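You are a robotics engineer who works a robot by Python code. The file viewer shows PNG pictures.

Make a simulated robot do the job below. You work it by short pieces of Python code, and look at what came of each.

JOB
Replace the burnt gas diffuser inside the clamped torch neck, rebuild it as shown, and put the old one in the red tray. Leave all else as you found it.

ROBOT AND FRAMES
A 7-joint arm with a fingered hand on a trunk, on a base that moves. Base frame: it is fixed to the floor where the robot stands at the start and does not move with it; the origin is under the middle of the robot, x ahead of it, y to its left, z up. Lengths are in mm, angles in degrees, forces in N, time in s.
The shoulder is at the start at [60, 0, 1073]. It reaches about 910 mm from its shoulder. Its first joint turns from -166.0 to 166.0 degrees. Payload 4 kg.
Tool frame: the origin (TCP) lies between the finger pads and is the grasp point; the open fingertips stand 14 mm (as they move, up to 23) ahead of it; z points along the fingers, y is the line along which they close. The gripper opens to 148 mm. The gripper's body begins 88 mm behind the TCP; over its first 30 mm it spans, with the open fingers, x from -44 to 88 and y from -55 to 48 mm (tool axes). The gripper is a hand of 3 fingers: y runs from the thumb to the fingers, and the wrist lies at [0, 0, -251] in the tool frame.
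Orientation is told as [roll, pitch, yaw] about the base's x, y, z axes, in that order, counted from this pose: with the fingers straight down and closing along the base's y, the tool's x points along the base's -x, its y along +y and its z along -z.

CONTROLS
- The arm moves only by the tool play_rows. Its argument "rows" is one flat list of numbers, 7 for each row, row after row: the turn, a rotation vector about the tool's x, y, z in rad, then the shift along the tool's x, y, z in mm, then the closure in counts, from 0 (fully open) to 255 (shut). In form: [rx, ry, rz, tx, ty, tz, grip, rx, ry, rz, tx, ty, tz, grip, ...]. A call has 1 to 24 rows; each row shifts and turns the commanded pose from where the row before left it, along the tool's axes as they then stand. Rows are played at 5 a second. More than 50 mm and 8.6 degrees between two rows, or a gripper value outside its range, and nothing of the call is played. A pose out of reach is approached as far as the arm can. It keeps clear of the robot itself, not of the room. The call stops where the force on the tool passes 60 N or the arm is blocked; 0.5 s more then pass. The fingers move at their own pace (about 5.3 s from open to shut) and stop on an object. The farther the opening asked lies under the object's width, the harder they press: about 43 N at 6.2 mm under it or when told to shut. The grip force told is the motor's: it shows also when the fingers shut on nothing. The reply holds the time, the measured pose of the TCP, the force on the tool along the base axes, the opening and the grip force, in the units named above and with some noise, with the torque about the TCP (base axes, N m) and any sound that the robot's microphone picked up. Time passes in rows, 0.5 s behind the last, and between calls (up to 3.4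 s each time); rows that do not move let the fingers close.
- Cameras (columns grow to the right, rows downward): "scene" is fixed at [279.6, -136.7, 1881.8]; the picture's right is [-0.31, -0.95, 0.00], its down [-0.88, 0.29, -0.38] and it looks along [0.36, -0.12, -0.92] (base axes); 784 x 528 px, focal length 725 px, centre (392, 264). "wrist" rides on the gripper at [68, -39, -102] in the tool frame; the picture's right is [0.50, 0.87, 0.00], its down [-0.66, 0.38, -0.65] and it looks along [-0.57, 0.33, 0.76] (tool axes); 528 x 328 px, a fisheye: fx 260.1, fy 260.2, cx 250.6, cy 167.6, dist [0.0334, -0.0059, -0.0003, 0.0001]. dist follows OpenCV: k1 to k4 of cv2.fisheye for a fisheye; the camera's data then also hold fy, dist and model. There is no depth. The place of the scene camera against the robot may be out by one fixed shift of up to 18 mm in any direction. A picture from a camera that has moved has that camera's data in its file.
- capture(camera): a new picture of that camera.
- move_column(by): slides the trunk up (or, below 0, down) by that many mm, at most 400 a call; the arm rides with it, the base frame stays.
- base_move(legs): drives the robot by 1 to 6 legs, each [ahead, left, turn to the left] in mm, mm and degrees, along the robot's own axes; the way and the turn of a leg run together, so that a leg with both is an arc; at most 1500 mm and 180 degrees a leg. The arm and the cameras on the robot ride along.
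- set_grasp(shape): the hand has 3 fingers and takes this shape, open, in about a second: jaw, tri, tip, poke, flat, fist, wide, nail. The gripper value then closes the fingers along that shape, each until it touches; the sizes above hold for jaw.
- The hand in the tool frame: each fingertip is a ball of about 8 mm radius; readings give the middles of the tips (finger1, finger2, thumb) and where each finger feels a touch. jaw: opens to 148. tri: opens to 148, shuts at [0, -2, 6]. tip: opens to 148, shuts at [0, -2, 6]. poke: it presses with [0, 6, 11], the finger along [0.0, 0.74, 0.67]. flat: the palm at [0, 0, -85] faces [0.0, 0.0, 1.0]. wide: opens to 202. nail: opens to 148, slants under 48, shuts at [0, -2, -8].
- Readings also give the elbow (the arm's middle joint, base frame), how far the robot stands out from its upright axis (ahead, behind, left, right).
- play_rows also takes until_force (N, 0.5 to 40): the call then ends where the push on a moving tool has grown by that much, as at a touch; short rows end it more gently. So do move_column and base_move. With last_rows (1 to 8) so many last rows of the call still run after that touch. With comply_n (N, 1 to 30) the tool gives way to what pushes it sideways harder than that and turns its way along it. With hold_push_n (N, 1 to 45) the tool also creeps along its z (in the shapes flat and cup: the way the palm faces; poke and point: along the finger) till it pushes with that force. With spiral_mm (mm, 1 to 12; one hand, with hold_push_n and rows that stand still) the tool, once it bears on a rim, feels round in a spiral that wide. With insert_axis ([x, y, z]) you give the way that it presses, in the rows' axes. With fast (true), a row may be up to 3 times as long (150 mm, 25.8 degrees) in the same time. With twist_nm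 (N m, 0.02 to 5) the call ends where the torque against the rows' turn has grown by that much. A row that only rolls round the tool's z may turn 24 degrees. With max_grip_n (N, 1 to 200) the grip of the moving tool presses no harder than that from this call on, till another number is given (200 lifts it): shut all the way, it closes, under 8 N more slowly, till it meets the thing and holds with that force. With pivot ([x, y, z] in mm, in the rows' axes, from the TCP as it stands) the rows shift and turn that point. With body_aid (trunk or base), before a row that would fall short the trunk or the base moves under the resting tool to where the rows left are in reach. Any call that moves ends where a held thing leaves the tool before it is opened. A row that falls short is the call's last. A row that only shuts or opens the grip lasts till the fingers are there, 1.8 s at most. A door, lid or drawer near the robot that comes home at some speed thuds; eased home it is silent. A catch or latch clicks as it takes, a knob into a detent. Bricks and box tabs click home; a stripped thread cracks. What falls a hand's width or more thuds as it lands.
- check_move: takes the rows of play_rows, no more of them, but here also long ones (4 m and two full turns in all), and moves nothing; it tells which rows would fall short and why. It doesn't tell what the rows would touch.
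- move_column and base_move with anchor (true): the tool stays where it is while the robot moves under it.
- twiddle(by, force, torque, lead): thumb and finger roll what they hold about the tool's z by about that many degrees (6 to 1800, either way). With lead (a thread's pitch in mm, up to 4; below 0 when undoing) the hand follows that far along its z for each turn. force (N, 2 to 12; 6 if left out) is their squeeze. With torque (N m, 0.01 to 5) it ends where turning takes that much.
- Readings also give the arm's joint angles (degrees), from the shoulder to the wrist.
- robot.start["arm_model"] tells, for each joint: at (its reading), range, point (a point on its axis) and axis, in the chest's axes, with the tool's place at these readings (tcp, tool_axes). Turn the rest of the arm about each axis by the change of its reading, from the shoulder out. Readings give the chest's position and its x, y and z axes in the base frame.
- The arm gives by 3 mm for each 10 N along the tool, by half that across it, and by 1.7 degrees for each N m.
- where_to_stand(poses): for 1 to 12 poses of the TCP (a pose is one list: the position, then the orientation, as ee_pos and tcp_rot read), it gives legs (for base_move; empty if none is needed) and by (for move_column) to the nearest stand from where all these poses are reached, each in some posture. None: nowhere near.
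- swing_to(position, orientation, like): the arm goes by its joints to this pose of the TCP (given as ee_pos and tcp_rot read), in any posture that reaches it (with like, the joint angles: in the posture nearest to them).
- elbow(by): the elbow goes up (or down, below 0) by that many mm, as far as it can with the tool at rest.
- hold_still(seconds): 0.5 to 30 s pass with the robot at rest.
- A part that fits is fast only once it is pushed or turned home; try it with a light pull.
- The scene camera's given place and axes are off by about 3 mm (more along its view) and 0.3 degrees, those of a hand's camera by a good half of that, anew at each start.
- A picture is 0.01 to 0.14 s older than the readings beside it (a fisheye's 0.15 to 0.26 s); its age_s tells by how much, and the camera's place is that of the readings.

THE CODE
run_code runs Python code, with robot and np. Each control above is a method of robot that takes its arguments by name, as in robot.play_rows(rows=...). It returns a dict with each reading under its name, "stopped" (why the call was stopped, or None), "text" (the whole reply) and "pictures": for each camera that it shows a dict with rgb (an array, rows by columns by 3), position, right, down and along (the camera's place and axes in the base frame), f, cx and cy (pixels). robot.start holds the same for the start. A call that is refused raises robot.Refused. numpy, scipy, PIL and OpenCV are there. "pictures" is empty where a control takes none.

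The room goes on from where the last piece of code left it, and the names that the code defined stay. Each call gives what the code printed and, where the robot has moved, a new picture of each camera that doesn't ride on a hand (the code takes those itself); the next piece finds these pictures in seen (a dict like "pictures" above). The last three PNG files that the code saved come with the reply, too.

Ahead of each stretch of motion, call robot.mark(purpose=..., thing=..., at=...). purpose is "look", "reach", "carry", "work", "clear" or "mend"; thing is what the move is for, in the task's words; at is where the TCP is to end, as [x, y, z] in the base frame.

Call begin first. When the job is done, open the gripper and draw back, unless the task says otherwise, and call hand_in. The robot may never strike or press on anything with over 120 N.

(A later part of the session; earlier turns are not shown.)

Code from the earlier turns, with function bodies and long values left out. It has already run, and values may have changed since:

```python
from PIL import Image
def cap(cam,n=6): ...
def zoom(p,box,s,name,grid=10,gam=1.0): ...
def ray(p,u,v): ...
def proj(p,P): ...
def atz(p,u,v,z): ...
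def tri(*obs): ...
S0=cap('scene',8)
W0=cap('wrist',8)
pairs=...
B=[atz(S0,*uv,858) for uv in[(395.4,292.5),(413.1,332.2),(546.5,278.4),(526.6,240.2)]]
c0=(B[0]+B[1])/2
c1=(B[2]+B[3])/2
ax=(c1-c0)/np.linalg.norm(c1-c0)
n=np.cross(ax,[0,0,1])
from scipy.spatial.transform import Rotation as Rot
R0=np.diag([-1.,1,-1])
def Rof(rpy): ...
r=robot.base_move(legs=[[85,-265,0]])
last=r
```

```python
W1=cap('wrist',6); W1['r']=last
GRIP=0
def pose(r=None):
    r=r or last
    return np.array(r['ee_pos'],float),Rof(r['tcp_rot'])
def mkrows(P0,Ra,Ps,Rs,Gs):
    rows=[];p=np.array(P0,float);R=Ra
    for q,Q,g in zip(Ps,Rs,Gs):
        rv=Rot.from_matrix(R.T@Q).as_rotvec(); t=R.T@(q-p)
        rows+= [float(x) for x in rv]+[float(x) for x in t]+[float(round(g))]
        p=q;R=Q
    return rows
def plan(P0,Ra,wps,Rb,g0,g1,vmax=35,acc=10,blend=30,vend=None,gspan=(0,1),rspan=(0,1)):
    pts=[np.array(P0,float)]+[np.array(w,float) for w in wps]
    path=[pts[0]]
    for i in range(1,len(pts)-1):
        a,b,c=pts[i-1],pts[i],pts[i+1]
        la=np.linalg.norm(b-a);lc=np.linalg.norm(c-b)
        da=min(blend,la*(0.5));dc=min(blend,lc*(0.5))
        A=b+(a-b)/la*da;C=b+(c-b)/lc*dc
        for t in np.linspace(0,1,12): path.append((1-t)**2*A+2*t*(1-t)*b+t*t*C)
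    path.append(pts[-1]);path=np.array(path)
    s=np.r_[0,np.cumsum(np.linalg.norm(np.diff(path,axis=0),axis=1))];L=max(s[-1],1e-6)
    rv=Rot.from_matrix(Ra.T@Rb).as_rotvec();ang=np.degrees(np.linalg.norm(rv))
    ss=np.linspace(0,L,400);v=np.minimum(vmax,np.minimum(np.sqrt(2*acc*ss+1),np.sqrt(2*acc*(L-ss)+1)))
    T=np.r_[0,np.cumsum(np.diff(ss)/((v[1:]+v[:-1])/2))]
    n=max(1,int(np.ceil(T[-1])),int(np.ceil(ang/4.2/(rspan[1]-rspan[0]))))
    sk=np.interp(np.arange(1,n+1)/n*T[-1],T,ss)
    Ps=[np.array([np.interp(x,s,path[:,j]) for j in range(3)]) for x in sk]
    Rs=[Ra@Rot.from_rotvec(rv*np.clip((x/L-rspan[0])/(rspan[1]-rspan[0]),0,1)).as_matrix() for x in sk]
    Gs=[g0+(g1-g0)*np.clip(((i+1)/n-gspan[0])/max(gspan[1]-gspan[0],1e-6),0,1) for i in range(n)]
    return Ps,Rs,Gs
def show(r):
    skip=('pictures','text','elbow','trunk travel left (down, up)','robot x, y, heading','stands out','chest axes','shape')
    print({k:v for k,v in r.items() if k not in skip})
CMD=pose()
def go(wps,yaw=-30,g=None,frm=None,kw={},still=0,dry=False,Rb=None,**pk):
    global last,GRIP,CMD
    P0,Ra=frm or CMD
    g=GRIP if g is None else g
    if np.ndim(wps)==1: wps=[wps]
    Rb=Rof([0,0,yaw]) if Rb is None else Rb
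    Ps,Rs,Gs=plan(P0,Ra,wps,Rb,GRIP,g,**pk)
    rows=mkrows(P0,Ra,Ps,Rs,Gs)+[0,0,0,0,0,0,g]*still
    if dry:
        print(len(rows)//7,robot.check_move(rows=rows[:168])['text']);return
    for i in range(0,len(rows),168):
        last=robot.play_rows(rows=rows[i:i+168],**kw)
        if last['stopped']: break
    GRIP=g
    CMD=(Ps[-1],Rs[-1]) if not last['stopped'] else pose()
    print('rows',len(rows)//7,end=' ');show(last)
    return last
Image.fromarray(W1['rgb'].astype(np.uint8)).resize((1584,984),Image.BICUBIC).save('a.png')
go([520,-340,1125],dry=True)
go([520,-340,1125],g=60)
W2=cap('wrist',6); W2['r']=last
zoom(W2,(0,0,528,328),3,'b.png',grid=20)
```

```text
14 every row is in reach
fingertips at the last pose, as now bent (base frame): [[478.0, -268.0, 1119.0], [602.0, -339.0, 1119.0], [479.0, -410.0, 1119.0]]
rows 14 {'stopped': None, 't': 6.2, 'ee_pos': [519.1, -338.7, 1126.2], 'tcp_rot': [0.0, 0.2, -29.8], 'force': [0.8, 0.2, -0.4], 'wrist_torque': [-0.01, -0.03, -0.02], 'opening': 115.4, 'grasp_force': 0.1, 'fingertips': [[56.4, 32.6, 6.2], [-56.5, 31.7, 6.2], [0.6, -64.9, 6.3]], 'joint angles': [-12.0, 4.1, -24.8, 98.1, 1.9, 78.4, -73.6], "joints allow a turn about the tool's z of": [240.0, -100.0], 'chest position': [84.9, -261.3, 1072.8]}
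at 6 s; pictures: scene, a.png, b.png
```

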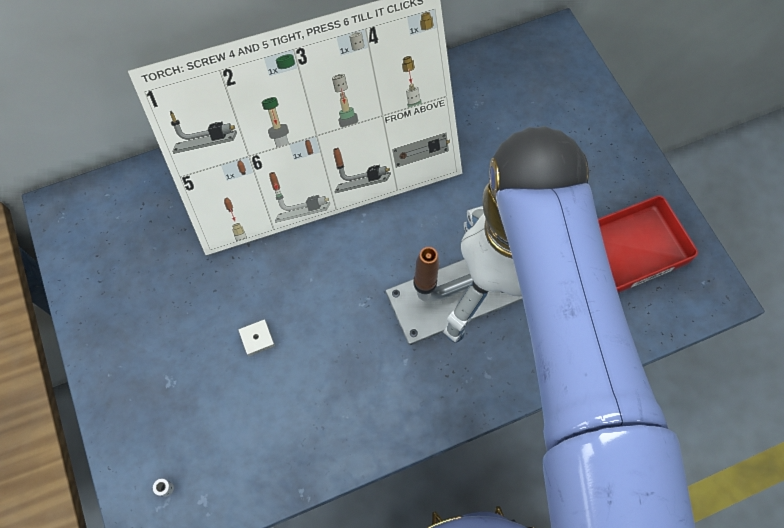

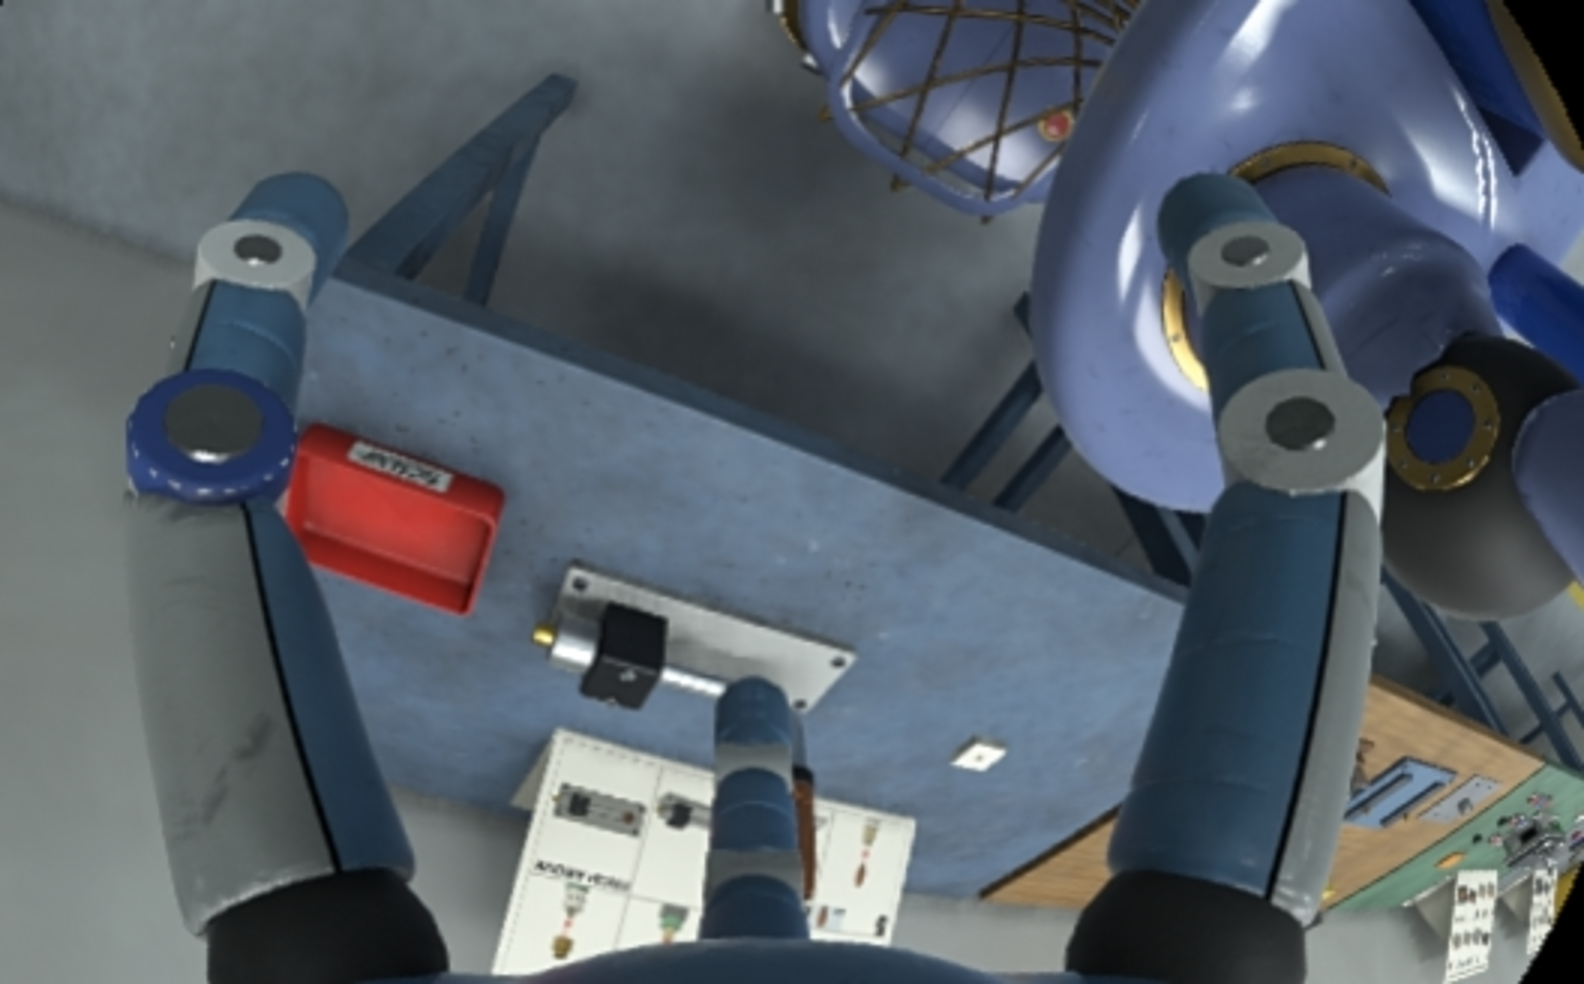

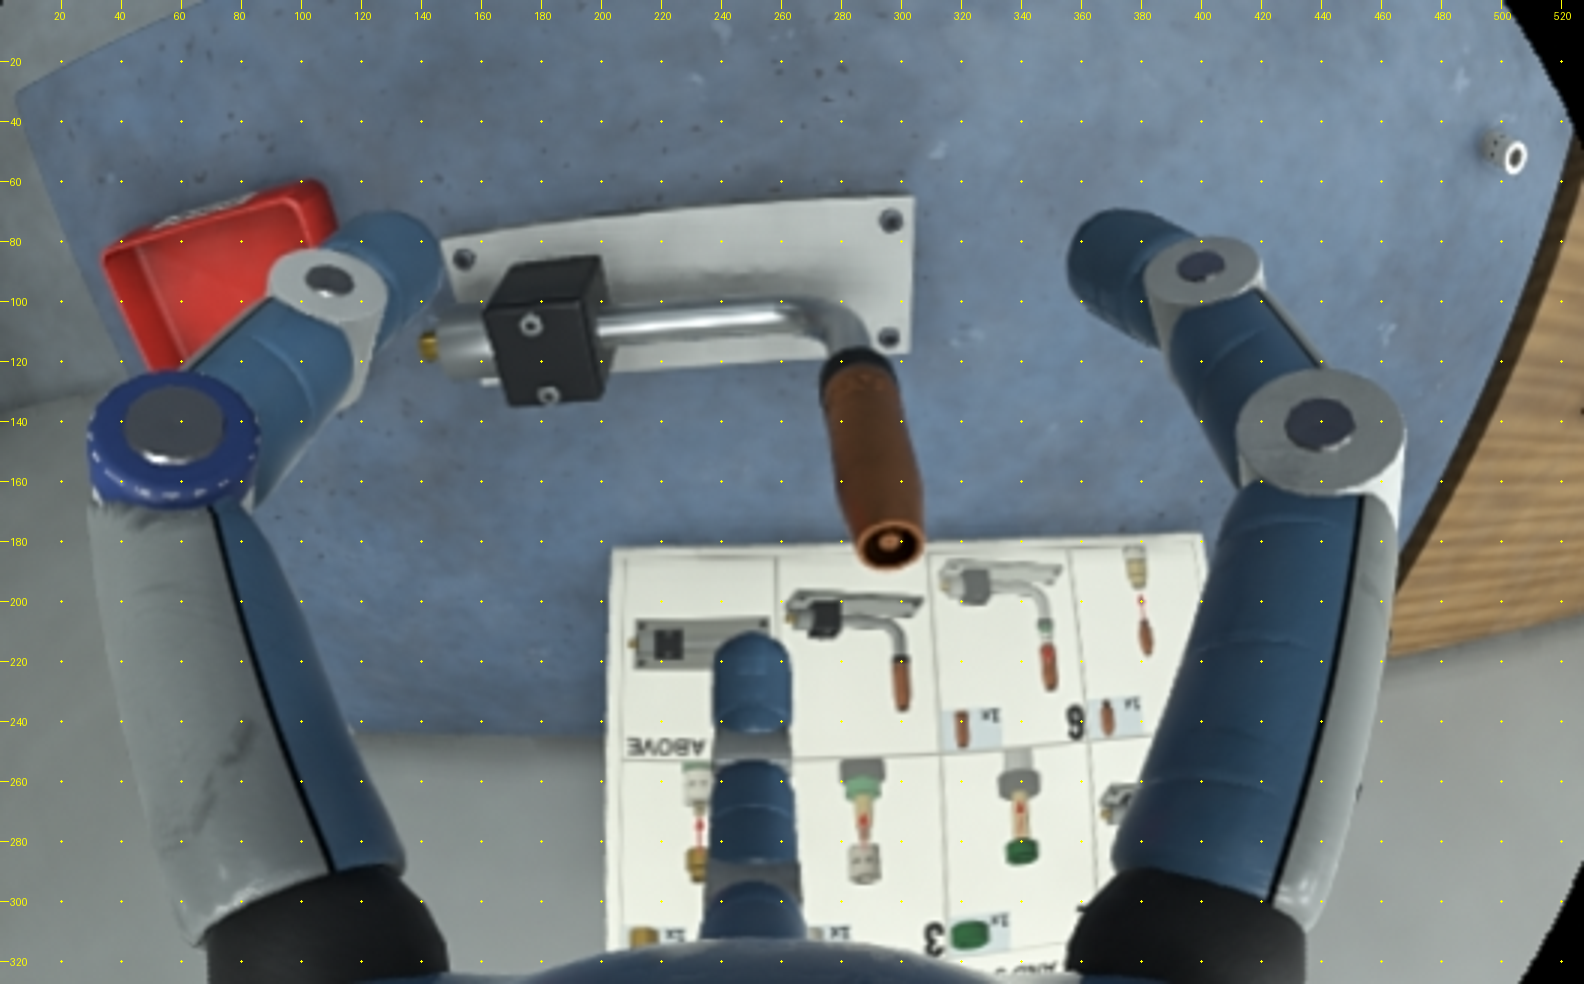

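```python
def sheet(items,name,half=12,s=14,cols=4,grid=5):
    ims=[]
    for p,u,v in items:
        u=int(round(u));v=int(round(v))
        ims.append(zoom(p,(u-half,v-half,u+half,v+half),s,None,grid=grid))
    w=2*half*s+4;rows=(len(ims)+cols-1)//cols
    o=Image.new('RGB',(w*min(cols,len(ims)),w*rows))
    for i,m in enumerate(ims):o.paste(m,(w*(i%cols),w*(i//cols)))
    o.save(name)
sheet([(W2,296,73),(W2,296,112),(W2,154,86),(W2,176,108),(W2,182,131),(W2,296,181),(W2,502,51),(W2,203,182),(W2,400,177),(S0,205,254),(S0,462,173),(W0,223,266)],'a.png')
sheet([(W1,279,221),(W1,267,235),(W1,193,194),(W1,209,225),(W1,203,233),(W1,326,252),(W1,185,243),(W1,305,273),(W0,164,204),(W0,159,219),(W0,321,233),(W0,233,244)],'b.png')
sheet([(S0,413,332),(S0,395,293),(S0,546,278),(S0,520,268),(S0,508,245),(S0,527,240),(S0,428,255),(S0,255,336)],'c.png')
```

```text
at 6 s; pictures: a.png, b.png, c.png
```

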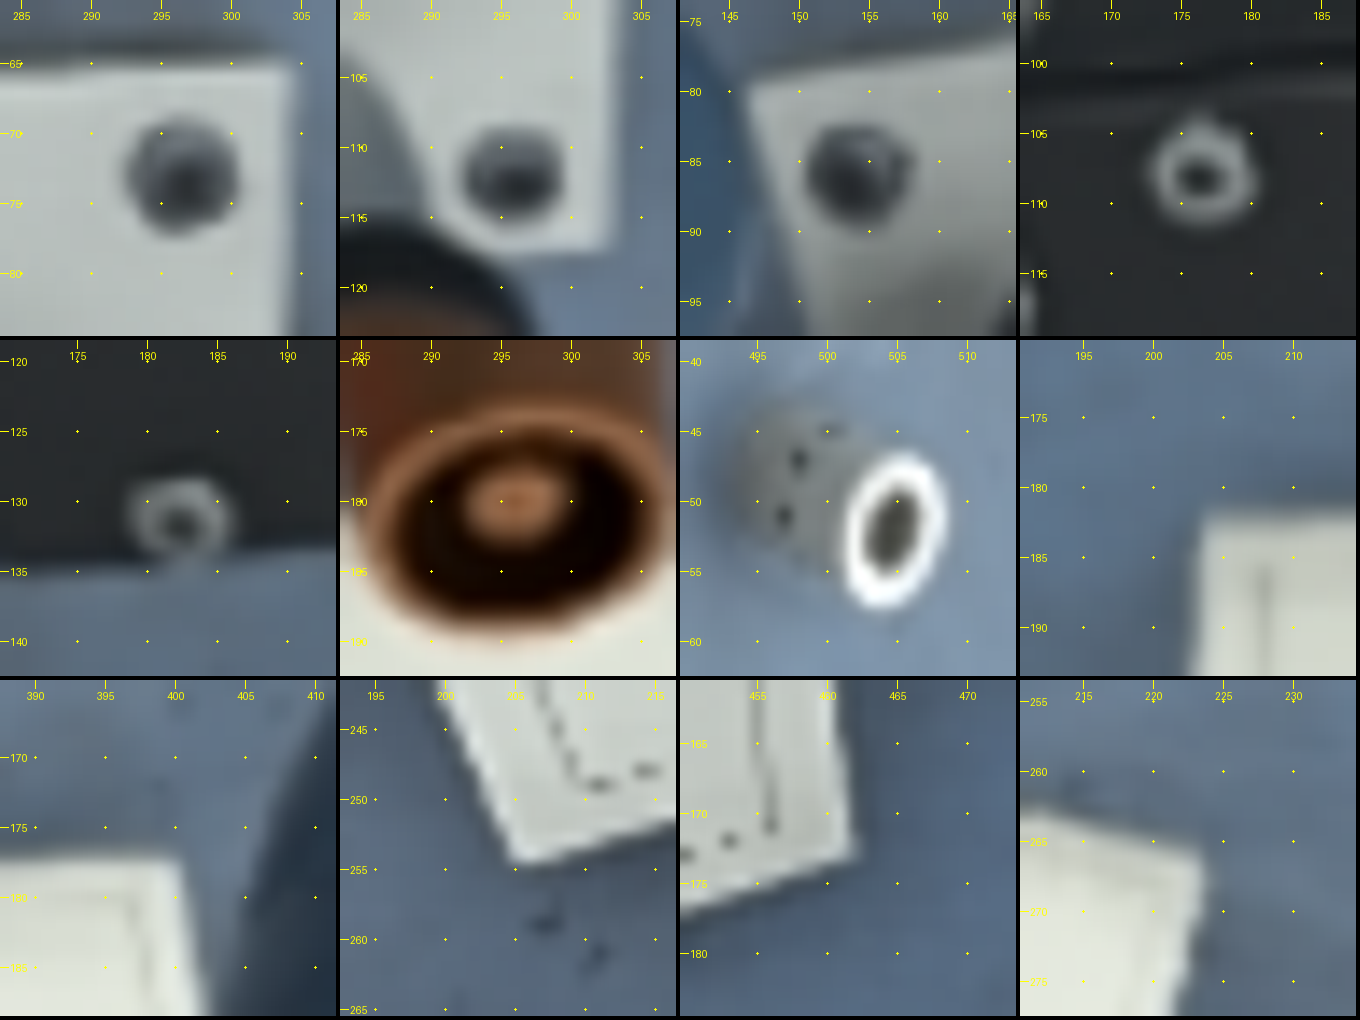

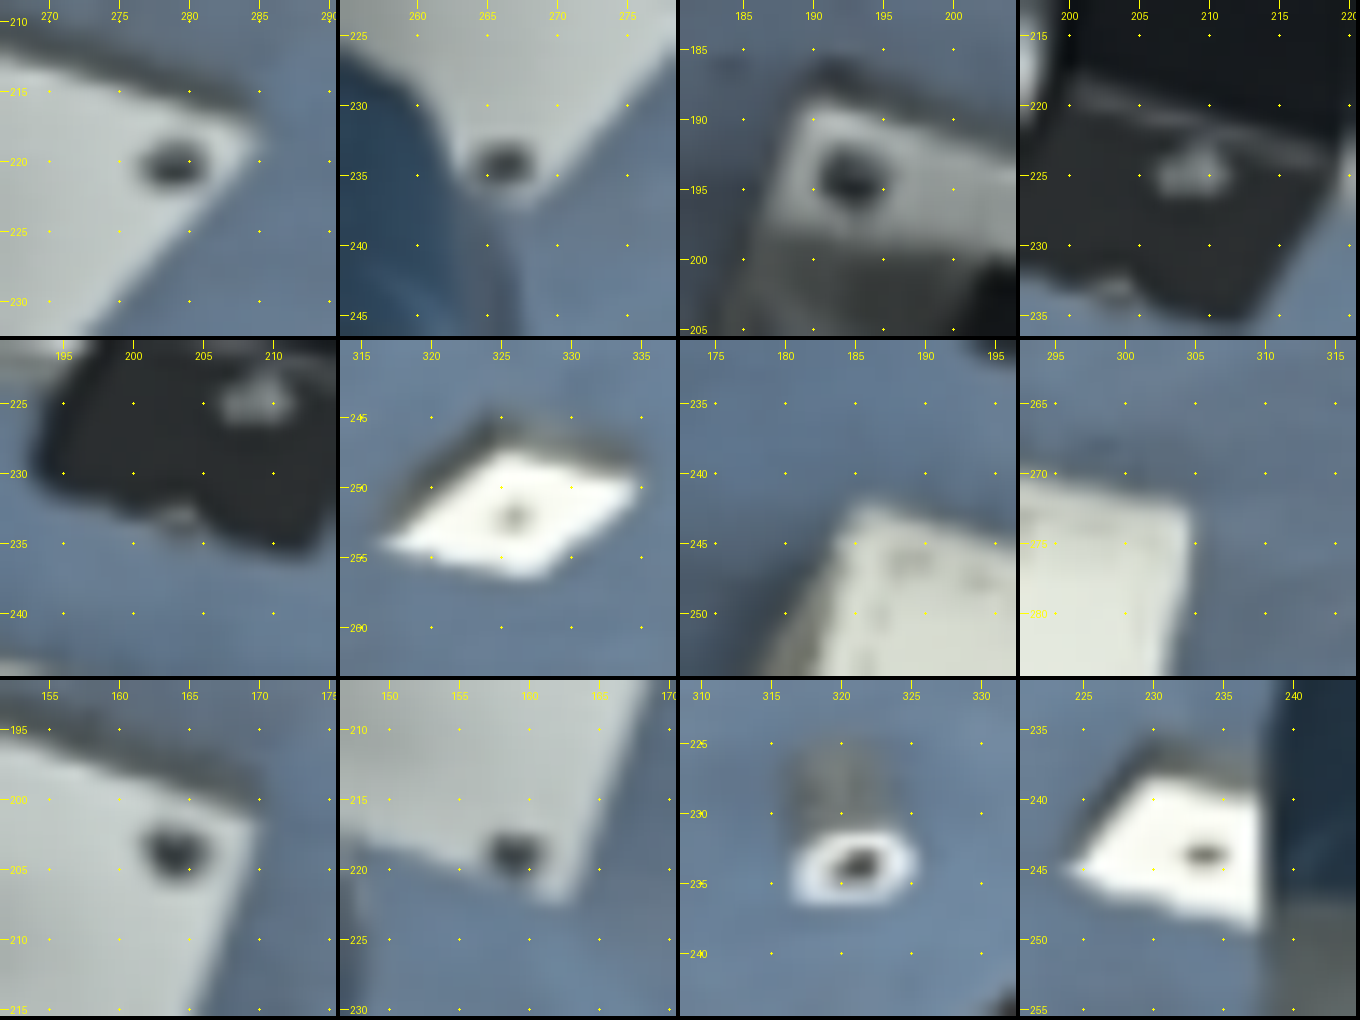

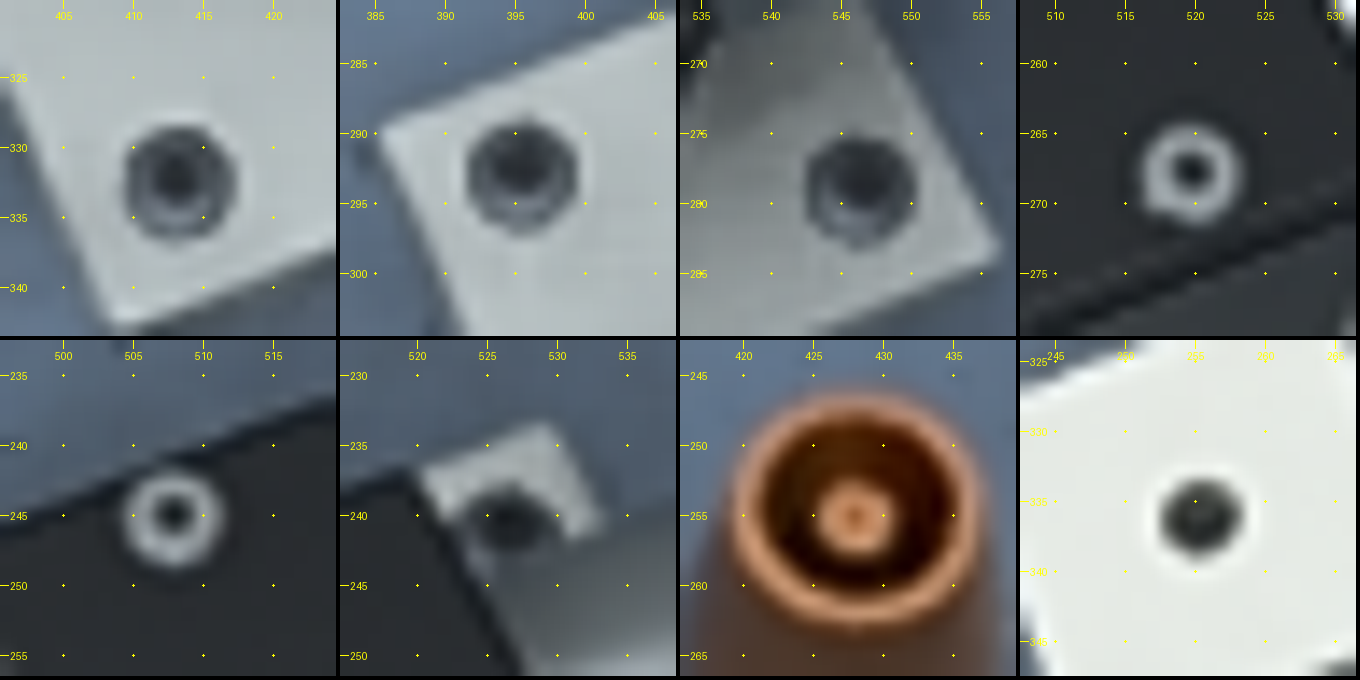

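```python
from scipy.optimize import least_squares
W0['r']=robot.start
V={'S':S0,'W0':W0,'W1':W1,'W2':W2}
OBS={'S':{'b1':(413.2,332.2),'b2':(395.5,292.5),'b3':(546.6,278.4),'c1':(519.8,267.7),'c2':(507.9,244.9),'ntop':(428.1,254.5),'tip':(428,255.1),'hole':(255.4,336.2),'new':(160.3,486.4),'kL':(205.2,254.8),'kR':(462,173.2)},
'W0':{'b1':(164,204.2),'b2':(159,219.3),'new':(321.1,233.8),'hole':(233.7,244.0),'kL':(223.8,266.0)},
'W1':{'b1':(278.9,220.8),'b2':(266.2,234.6),'b3':(192.8,194.8),'c1':(208.9,225.3),'hole':(326,252.0),'kR':(184.8,242.0),'kL':(304.8,272.5)},
'W2':{'b1':(296.8,73.8),'b2':(296.1,112.7),'b3':(153.8,86.7),'c1':(176.3,108.2),'c2':(182.3,131.8),'ntop':(296.1,181.5),'tip':(296,180.1),'new':(504.7,52.1),'kR':(203.5,182.2),'kL':(400.3,177.2)}}
TOOLOBS=[] # (view, point in tool frame, (u,v), sigma_px)
EXTRA=[]   # (landmark, axis, value, sigma)
def corr(p,x,own=None):
    q=dict(p);M=np.array([p['right'],p['down'],p['along']]).T
    U,_,Vt=np.linalg.svd(M);M=U@Vt
    e=x[6:12] if p.get('model')=='fisheye' else x[0:6]
    pos=np.array(p['position'])+M@e[:3]; M=M@Rot.from_rotvec(np.radians(e[3:])).as_matrix()
    if own is not None:
        pos=pos+own[:3];M=Rot.from_rotvec(np.radians(own[3:])).as_matrix()@M
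    q['position']=pos;q['right'],q['down'],q['along']=M.T
    return q
def BA(verbose=True):
    global X,LM,VC
    names=sorted({k for o in OBS.values() for k in o});names=[n for n in names if sum(n in o for o in OBS.values())>1]
    vs=[v for v in OBS if v[0]!='S']
    P0=[tri(*[(V[v],*OBS[v][n]) for v in OBS if n in OBS[v]])[0] for n in names]
    x0=np.r_[np.zeros(12+6*len(vs)),np.ravel(P0)];k=12+6*len(vs)
    def cams(x): return {v:corr(V[v],x,x[12+6*vs.index(v):18+6*vs.index(v)] if v in vs else None) for v in OBS}
    def f(x):
        res=[x[:3]/10,x[3:6]/0.25,x[6:9]/1.5,x[9:12]/0.15,(x[12:k].reshape(-1,6)/np.array([.4,.4,.4,.08,.08,.08])).ravel()]
        P=x[k:].reshape(-1,3);C=cams(x)
        for v in OBS:
            ns=[n for n in OBS[v] if n in names]
            res.append(((proj(C[v],P[[names.index(n) for n in ns]])-np.array([OBS[v][n] for n in ns]))/0.3).ravel())
        for p,T,uv,sg in TOOLOBS:
            P_,R_=pose(p['r']);res.append((proj(corr(p,x),P_+R_@np.array(T))-np.array(uv))/sg)
        for n,a,val,sg in EXTRA: res.append([(P[names.index(n)][a]-val)/sg])
        return np.concatenate(res)
    s=least_squares(f,x0,loss='soft_l1',f_scale=2);X=s.x;sd=np.sqrt(np.diag(np.linalg.inv(s.jac.T@s.jac)))
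    LM={n:X[k+3*i:k+3*i+3] for i,n in enumerate(names)};VC=cams(X)
    if verbose:
        print('cost',s.cost,'dof',len(s.fun)-len(X),'scene',X[:6],'wrist',X[6:12],sd[6:12])
        for i,n in enumerate(names):print(n,LM[n],sd[k+3*i:k+3*i+3])
        for i,v in enumerate(vs):print(v,X[12+6*i:18+6*i],'maxres',max(np.abs(proj(VC[v],LM[n])-OBS[v][n]).max() for n in OBS[v] if n in LM).round(2))
BA()
```

```text
cost 8.15281587344839 dof 33 scene [ 4.08 -3.75  9.81  0.11  0.13  0.09] wrist [ 0.21  0.68  0.37 -0.26  0.09 -0.1 ] [1.4  1.43 1.43 0.13 0.12 0.12]
b1 [ 574.15 -271.39  865.57] [1.72 1.85 2.31]
b2 [ 640.33 -266.15  865.11] [1.85 1.9  2.42]
b3 [ 590.93 -487.45  866.67] [1.62 1.6  2.3 ]
c1 [ 600.26 -438.05  924.2 ] [1.58 1.6  2.16]
c2 [ 639.18 -435.76  922.69] [2.24 1.82 3.5 ]
hole [640.41 -52.24 862.43] [2.16 2.45 2.74]
kL [793.33  -9.52 853.51] [2.69 2.68 2.99]
kR [ 805.58 -433.5   853.77] [2.28 1.85 2.71]
new [474.39 117.14 872.2 ] [2.11 3.01 2.53]
ntop [ 608.21 -296.63 1055.55] [1.96 1.67 2.12]
tip [ 608.14 -296.53 1053.76] [1.95 1.67 2.12]
W0 [-0.05  0.07  0.01  0.02 -0.01  0.06] maxres 0.24
W1 [ 0.01  0.04  0.12  0.06 -0.03  0.04] maxres 0.23
W2 [ 0.03 -0.1  -0.12 -0.06  0.02 -0.06] maxres 0.52
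at 6 s; pictures: none, as the robot has not moved
```

```python
def wcap(name,n=5):
    p=cap('wrist',n);p['r']=last;V[name]=p;return p
go([[590,-305,1108],[608.2,-296.6,1088]],g=150,vmax=14,acc=5)
W3=wcap('W3')
zoom(W3,(0,0,528,328),3,'a.png',grid=20)
C=corr(W3,X)
ks=['b1','b2','b3','c1','c2','ntop','hole','kL','kR']
uv=[proj(C,LM[k]) for k in ks];print(dict(zip(ks,uv)))
sheet([(W3,*u) for u in uv],'b.png',half=20,s=10,cols=3)
```

```text
rows 11 {'stopped': None, 't': 9.0, 'ee_pos': [606.2, -294.5, 1088.2], 'tcp_rot': [0.2, 0.2, -29.6], 'force': [-0.6, -0.3, 0.3], 'wrist_torque': [0.02, 0.0, -0.01], 'opening': 61.1, 'grasp_force': 0.0, 'fingertips': [[31.8, 19.7, 5.8], [-32.9, 19.4, 5.5], [-0.1, -38.3, 6.8]], 'joint angles': [-12.6, 19.4, -21.6, 85.5, 7.4, 76.6, -70.1], "joints allow a turn about the tool's z of": [280.0, -110.0], 'chest position': [85.0, -261.4, 1072.8]}
{'b1': array([268.21,  17.19]), 'b2': array([270.48,  68.09]), 'b3': array([102.47,  42.61]), 'c1': array([117.76,  58.25]), 'c2': array([127.15,  88.98]), 'ntop': array([244.29, 121.47]), 'hole': array([413.23,  79.86]), 'kL': array([402.6 , 157.13]), 'kR': array([167.64, 161.27])}
at 9 s; pictures: scene, a.png, b.png
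```

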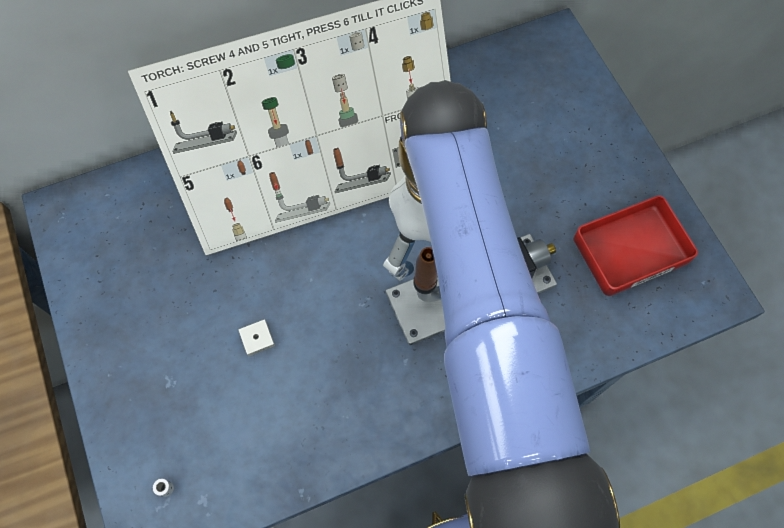

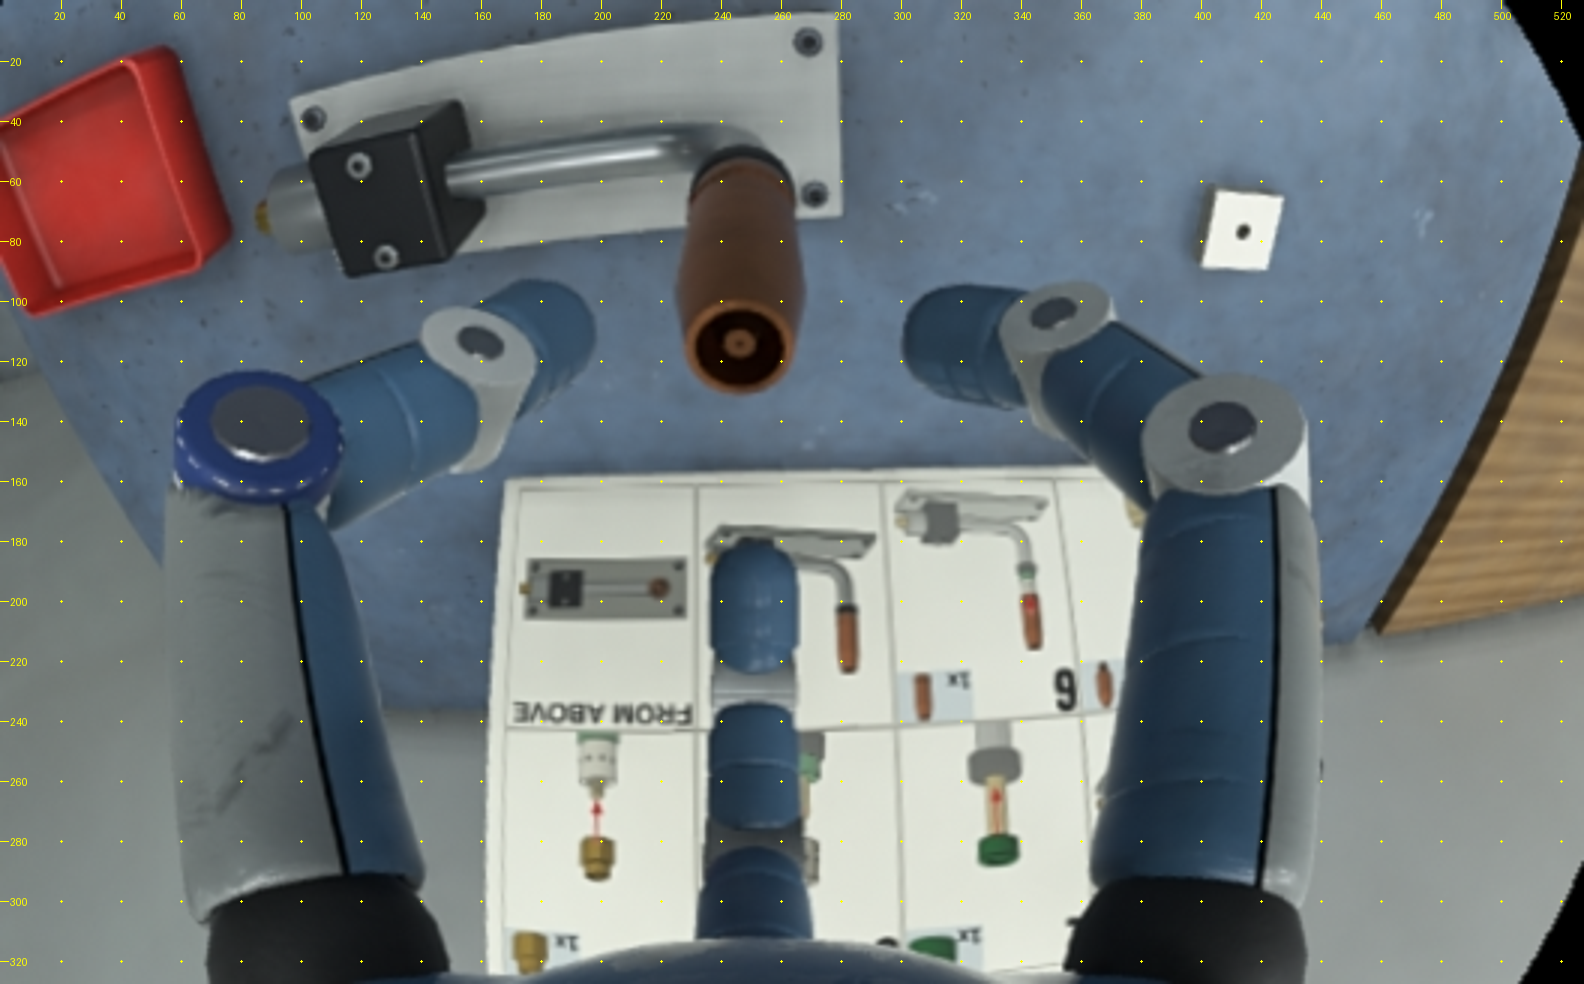

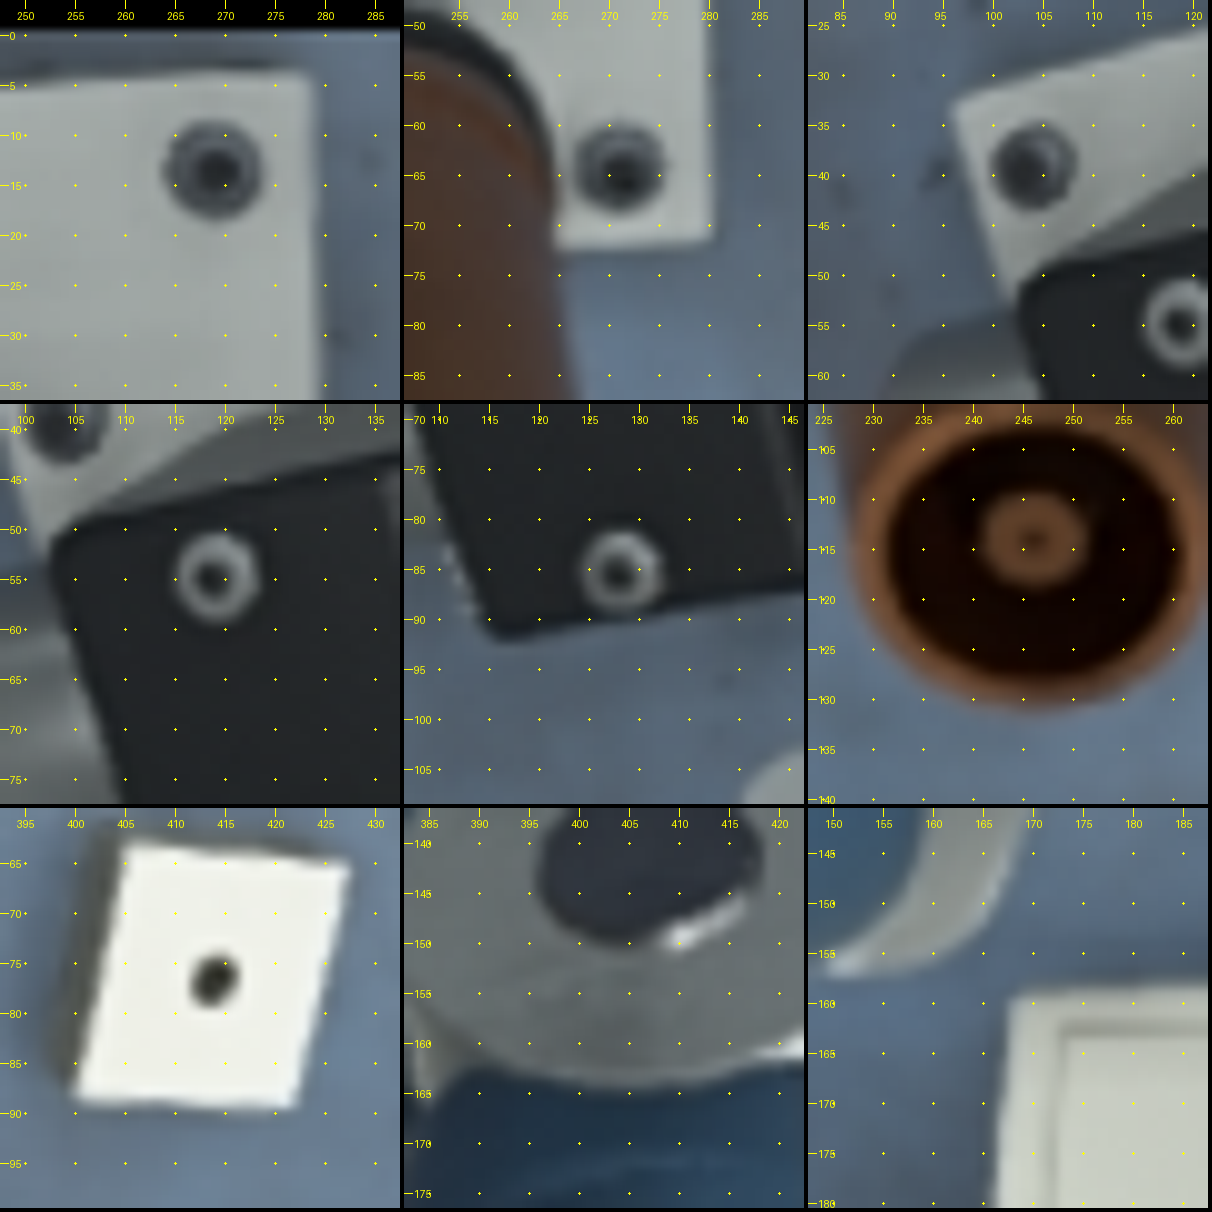

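```python
W3b=wcap('W3b')
for p in(W3,W3b): print({k:v for k,v in p.items() if k not in('rgb','r','dist')})
sheet([(W3b,*u) for u in uv],'b.png',half=20,s=10,cols=3)
for p in(W0,W1,W2,W3,W3b):
    P_,R_=pose(p['r']);print(R_.T@(p['position']-P_),np.round(R_.T@p['along'],4).tolist(),np.round(R_.T@p['right'],4).tolist())
```

```text
{'position': array([ 527.4, -294.3, 1189.8]), 'right': array([-0.,  1.,  0.]), 'down': array([0.76, 0.  , 0.65]), 'along': array([ 0.65,  0.01, -0.76]), 'f': 260.1, 'cx': 250.6, 'cy': 167.6, 'fy': 260.2, 'model': 'fisheye', 'age_s': 0.208}
{'position': array([ 527.4, -294.3, 1189.8]), 'right': array([-0.,  1.,  0.]), 'down': array([0.76, 0.  , 0.65]), 'along': array([ 0.65,  0.01, -0.76]), 'f': 260.1, 'cx': 250.6, 'cy': 167.6, 'fy': 260.2, 'model': 'fisheye', 'age_s': 0.208}
[  67.9   -39.02 -103.47] [-0.5671, 0.3246, 0.7571] [0.5, 0.866, 0.0033]
[  66.33  -38.76 -102.1 ] [-0.5655, 0.3275, 0.7569] [0.5016, 0.8651, 0.0004]
[  67.74  -40.09 -101.86] [-0.5664, 0.3267, 0.7565] [0.4991, 0.8666, -0.0006]
[  68.97  -38.39 -101.49] [-0.5658, 0.3251, 0.7577] [0.4982, 0.8671, -0.0]
[  68.97  -38.39 -101.49] [-0.5658, 0.3251, 0.7577] [0.4982, 0.8671, -0.0]
at 9 s; pictures: b.png
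```

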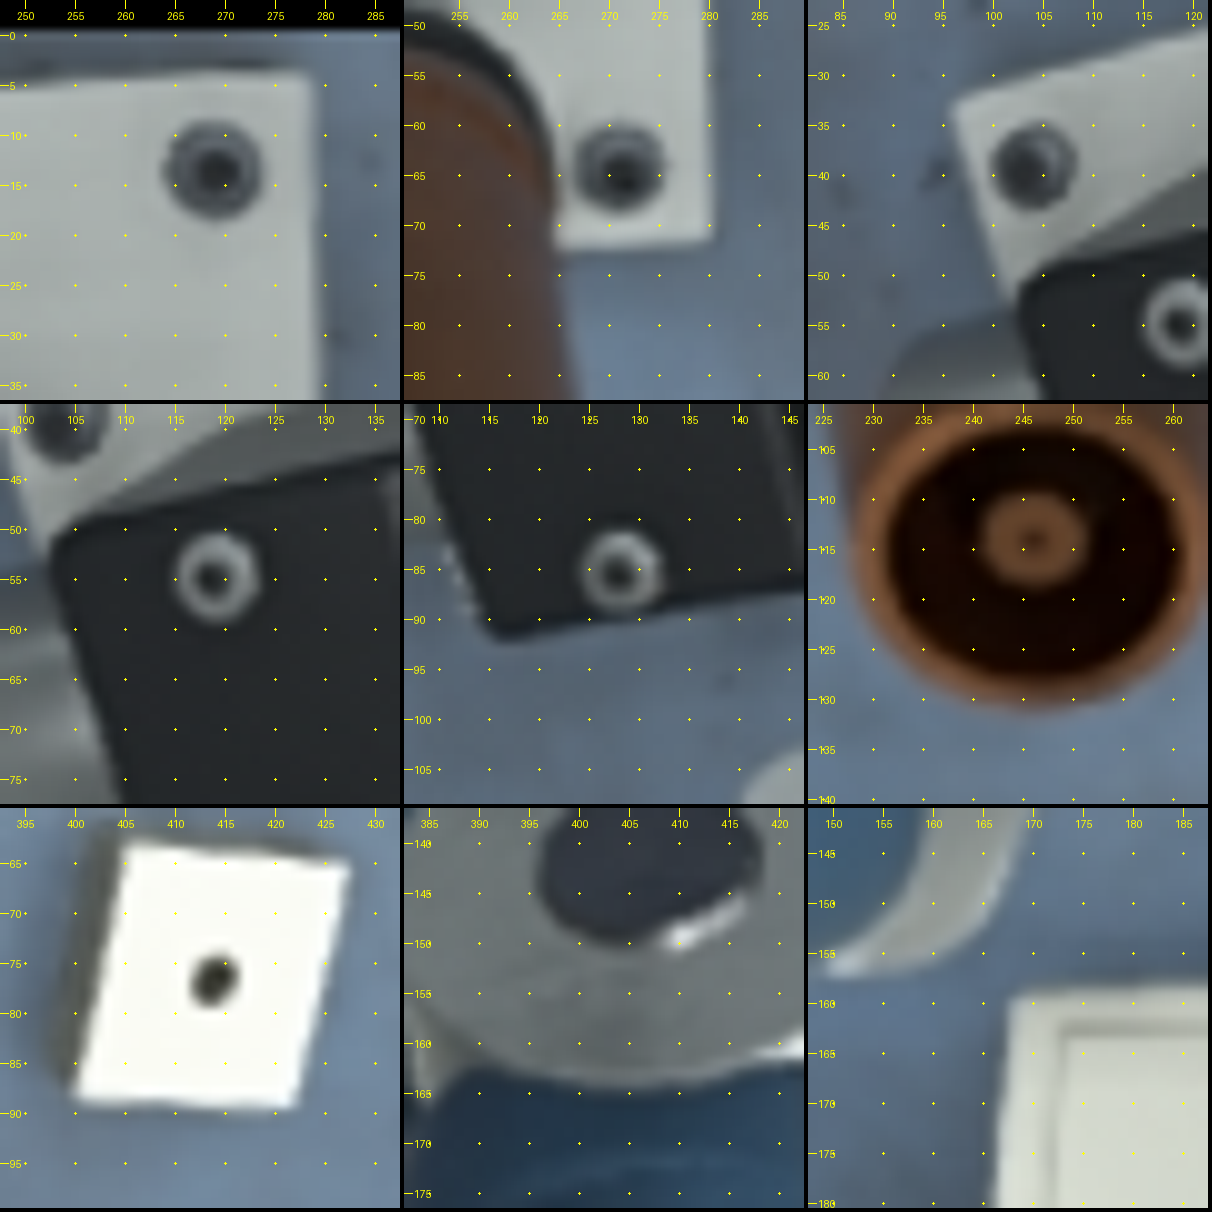

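```python
OBS['W3']={'b1':(269.1,13.6),'b2':(271.2,64.9),'b3':(103.2,39.2),'c1':(118.7,54.9),'c2':(127.9,85.5),'ntop':(246.1,115.4),'tip':(246.1,114.0),'hole':(413.8,76.7),'kR':(167.9,159.2)}
BA()
CT=np.array([67.7,-39.1,-102.2]);a_=np.array([-0.5662,0.3269,0.7567]);r_=np.array([0.5,0.8660,0]);MC=np.array([r_,np.cross(a_,r_),a_]).T
def campose(p):
    M=np.array([p['right'],p['down'],p['along']]).T@MC.T;U,_,Vt=np.linalg.svd(M);R=U@Vt
    return p['position']-R@CT,R
def rpy(R): return Rot.from_matrix(R@R0.T).as_euler('xyz',degrees=True)
for p in(W0,W1,W2,W3):
    P_,R_=campose(p);print(P_,rpy(R_),p['r']['ee_pos'],p['r']['tcp_rot'])
```

```text
cost 20.74439249986857 dof 51 scene [ 4.93 -3.33 13.47 -0.03  0.08 -0.11] wrist [ 0.34  1.05  0.56 -0.14  0.21 -0.2 ] [1.41 1.49 1.45 0.1  0.12 0.13]
b1 [ 571.08 -270.66  866.45] [1.64 1.73 2.1 ]
b2 [ 637.13 -265.28  865.64] [1.74 1.76 2.2 ]
b3 [ 588.66 -485.7   866.92] [1.48 1.52 2.11]
c1 [ 598.35 -436.56  924.  ] [1.46 1.51 1.99]
c2 [ 636.82 -434.04  922.66] [1.71 1.67 2.59]
hole [636.32 -52.5  862.84] [2.02 2.24 2.27]
kL [788.36  -9.41 853.8 ] [2.52 2.45 2.61]
kR [ 802.18 -431.33  854.05] [2.06 1.71 2.44]
new [470.6  115.42 873.67] [2.1  2.72 2.42]
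ntop [ 605.55 -295.68 1055.74] [1.67 1.53 2.  ]
tip [ 605.55 -295.65 1053.97] [1.67 1.53 1.99]
W0 [-0.05  0.02  0.    0.02  0.01  0.03] maxres 0.26
W1 [-0.02  0.15  0.1   0.1  -0.02  0.07] maxres 0.29
W2 [-0.71  0.24 -0.51 -0.06  0.17 -0.02] maxres 0.52
W3 [ 0.88 -0.43  0.38 -0.02 -0.12 -0.01] maxres 0.3
[ 152.22 -283.04 1146.22] [-0.08 -0.07 -0.  ] [152.3, -282.8, 1145.0] [0.1, 0.0, 0.0]
[ 237.39 -545.01 1146.17] [-0.03  0.01 -0.3 ] [236.1, -545.4, 1146.3] [0.0, 0.0, -0.4]
[ 518.59 -339.57 1125.88] [  0.03   0.2  -29.86] [519.1, -338.7, 1126.2] [0.0, 0.2, -29.8]
[ 605.29 -293.42 1087.38] [  0.16   0.28 -29.72] [606.2, -294.5, 1088.2] [0.2, 0.2, -29.6]
at 9 s; pictures: none, as the robot has not moved
```

```python
import inspect
PSIG=np.array([.9,.9,.9,.12,.12,.12])
def BA(verbose=True):
    global X,LM,VC
    names=sorted({k for o in OBS.values() for k in o});names=[n for n in names if sum(n in o for o in OBS.values())>1]
    vs=[v for v in OBS if v[0]!='S']
    P0=[tri(*[(V[v],*OBS[v][n]) for v in OBS if n in OBS[v]])[0] if n not in LM else LM[n] for n in names]
    x0=np.r_[np.zeros(12+6*len(vs)),np.ravel(P0)];k=12+6*len(vs)
    def cams(x): return {v:corr(V[v],x,x[12+6*vs.index(v):18+6*vs.index(v)] if v in vs else None) for v in OBS}
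    def f(x):
        res=[x[:3]/10,x[3:6]/0.25,x[6:9]/1.5,x[9:12]/0.17,(x[12:k].reshape(-1,6)/PSIG).ravel()]
        P=x[k:].reshape(-1,3);C=cams(x)
        for v in OBS:
            ns=[n for n in OBS[v] if n in names]
            res.append(((proj(C[v],P[[names.index(n) for n in ns]])-np.array([OBS[v][n] for n in ns]))/0.25).ravel())
        for T,uv,sg in TOOLOBS:
            res.append((proj(toolcam(x),np.array(T))-np.array(uv))/sg)
        for fn in EXTRA: res.append(np.atleast_1d(fn(dict(zip(names,P)),C,x)))
        return np.concatenate(res)
    s=least_squares(f,x0,loss='soft_l1',f_scale=2);X=s.x;sd=np.sqrt(np.diag(np.linalg.inv(s.jac.T@s.jac)))
    LM={n:X[k+3*i:k+3*i+3] for i,n in enumerate(names)};VC=cams(X)
    if verbose:
        print('cost',s.cost,'dof',len(s.fun)-len(X),'scene',X[:6],'wrist',X[6:12],sd[6:12])
        for i,n in enumerate(names):print(n,LM[n],sd[k+3*i:k+3*i+3])
        for i,v in enumerate(vs):print(v,X[12+6*i:18+6*i],'maxres',max(np.abs(proj(VC[v],LM[n])-OBS[v][n]).max() for n in OBS[v] if n in LM).round(2))
TC0={k:W0[k] for k in('f','fy','cx','cy','dist','model')};TC0.update(position=CT,right=MC[:,0],down=MC[:,1],along=MC[:,2])
def toolcam(x=None): return corr(TC0,X if x is None else x)
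def tcp_of(C,x=None):
    t=toolcam(x);R=np.array([C['right'],C['down'],C['along']]).T@np.array([t['right'],t['down'],t['along']])
    return C['position']-R@t['position'],R
EXTRA=[lambda L,C,x:[(L['b1'][2]-L['b2'][2])/.1,(L['b1'][2]-L['b3'][2])/.1,(L['c1'][2]-L['c2'][2])/.1,(L['kL'][2]-L['kR'][2])/.1]]
BA()
from PIL import ImageDraw
def overlay(C,circles,box,s,name=None,pts=[],gam=0.8,grid=10):
    im=zoom(C,box,s,None,grid=grid,gam=gam);d=ImageDraw.Draw(im)
    th=np.linspace(0,2*np.pi,60)
    for c,r in circles:
        uv=proj(C,np.array(c)+r*np.c_[np.cos(th),np.sin(th),0*th])
        for u,v in uv:
            x_,y_=(u-box[0]+.5)*s,(v-box[1]+.5)*s; d.ellipse([x_-.8,y_-.8,x_+.8,y_+.8],fill=(0,255,255))
    for P in pts:
        u,v=proj(C,P);x_,y_=(u-box[0]+.5)*s,(v-box[1]+.5)*s; d.line([x_-5,y_,x_+5,y_],fill=(255,0,255));d.line([x_,y_-5,x_,y_+5],fill=(255,0,255))
    if name: im.save(name)
    return im
def hcat(ims,name):
    o=Image.new('RGB',(sum(i.width+4 for i in ims),max(i.height for i in ims)));x=0
    for i in ims:o.paste(i,(x,0));x+=i.width+4
    o.save(name)
N=LM['ntop']
cs=[(N,11),(N-[0,0,25],14.5),(N-[0,0,88],14.5),(N-[0,0,98],15.5)]
hcat([overlay(VC['W2'],cs,(262,105,320,200),9),overlay(VC['W3'],cs,(215,40,280,135),9),overlay(VC['S'],cs,(408,240,445,305),13)],'a.png')
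```

```text
cost 16.177687363280786 dof 55 scene [ 4.41 -3.31 13.25 -0.03  0.13 -0.01] wrist [ 0.39  0.5   0.15 -0.19  0.17 -0.11] [1.45 1.44 1.44 0.12 0.12 0.12]
b1 [ 571.01 -270.73  866.57] [1.81 1.86 2.15]
b2 [ 636.76 -265.53  866.56] [1.94 1.91 2.16]
b3 [ 588.32 -485.99  866.58] [1.75 1.64 2.15]
c1 [ 598.03 -436.83  923.81] [1.71 1.62 2.08]
c2 [ 635.95 -433.89  923.8 ] [1.78 1.65 2.08]
hole [636.5  -52.72 863.47] [2.18 2.49 2.29]
kL [788.6   -9.95 854.46] [2.67 2.74 2.47]
kR [ 801.7  -431.8   854.46] [2.33 1.88 2.47]
new [471.32 115.66 873.56] [2.18 3.03 2.31]
ntop [ 605.57 -295.88 1055.48] [1.83 1.69 2.02]
tip [ 605.56 -295.85 1053.71] [1.83 1.69 2.03]
W0 [-0.06  0.13 -0.04  0.01 -0.02  0.08] maxres 0.2
W1 [-0.22  0.24  0.13  0.14  0.    0.07] maxres 0.29
W2 [-0.87  0.34 -0.73 -0.08  0.11 -0.04] maxres 0.43
W3 [ 1.23 -0.69  0.71 -0.01 -0.1  -0.01] maxres 0.31
at 9 s; pictures: a.png
```

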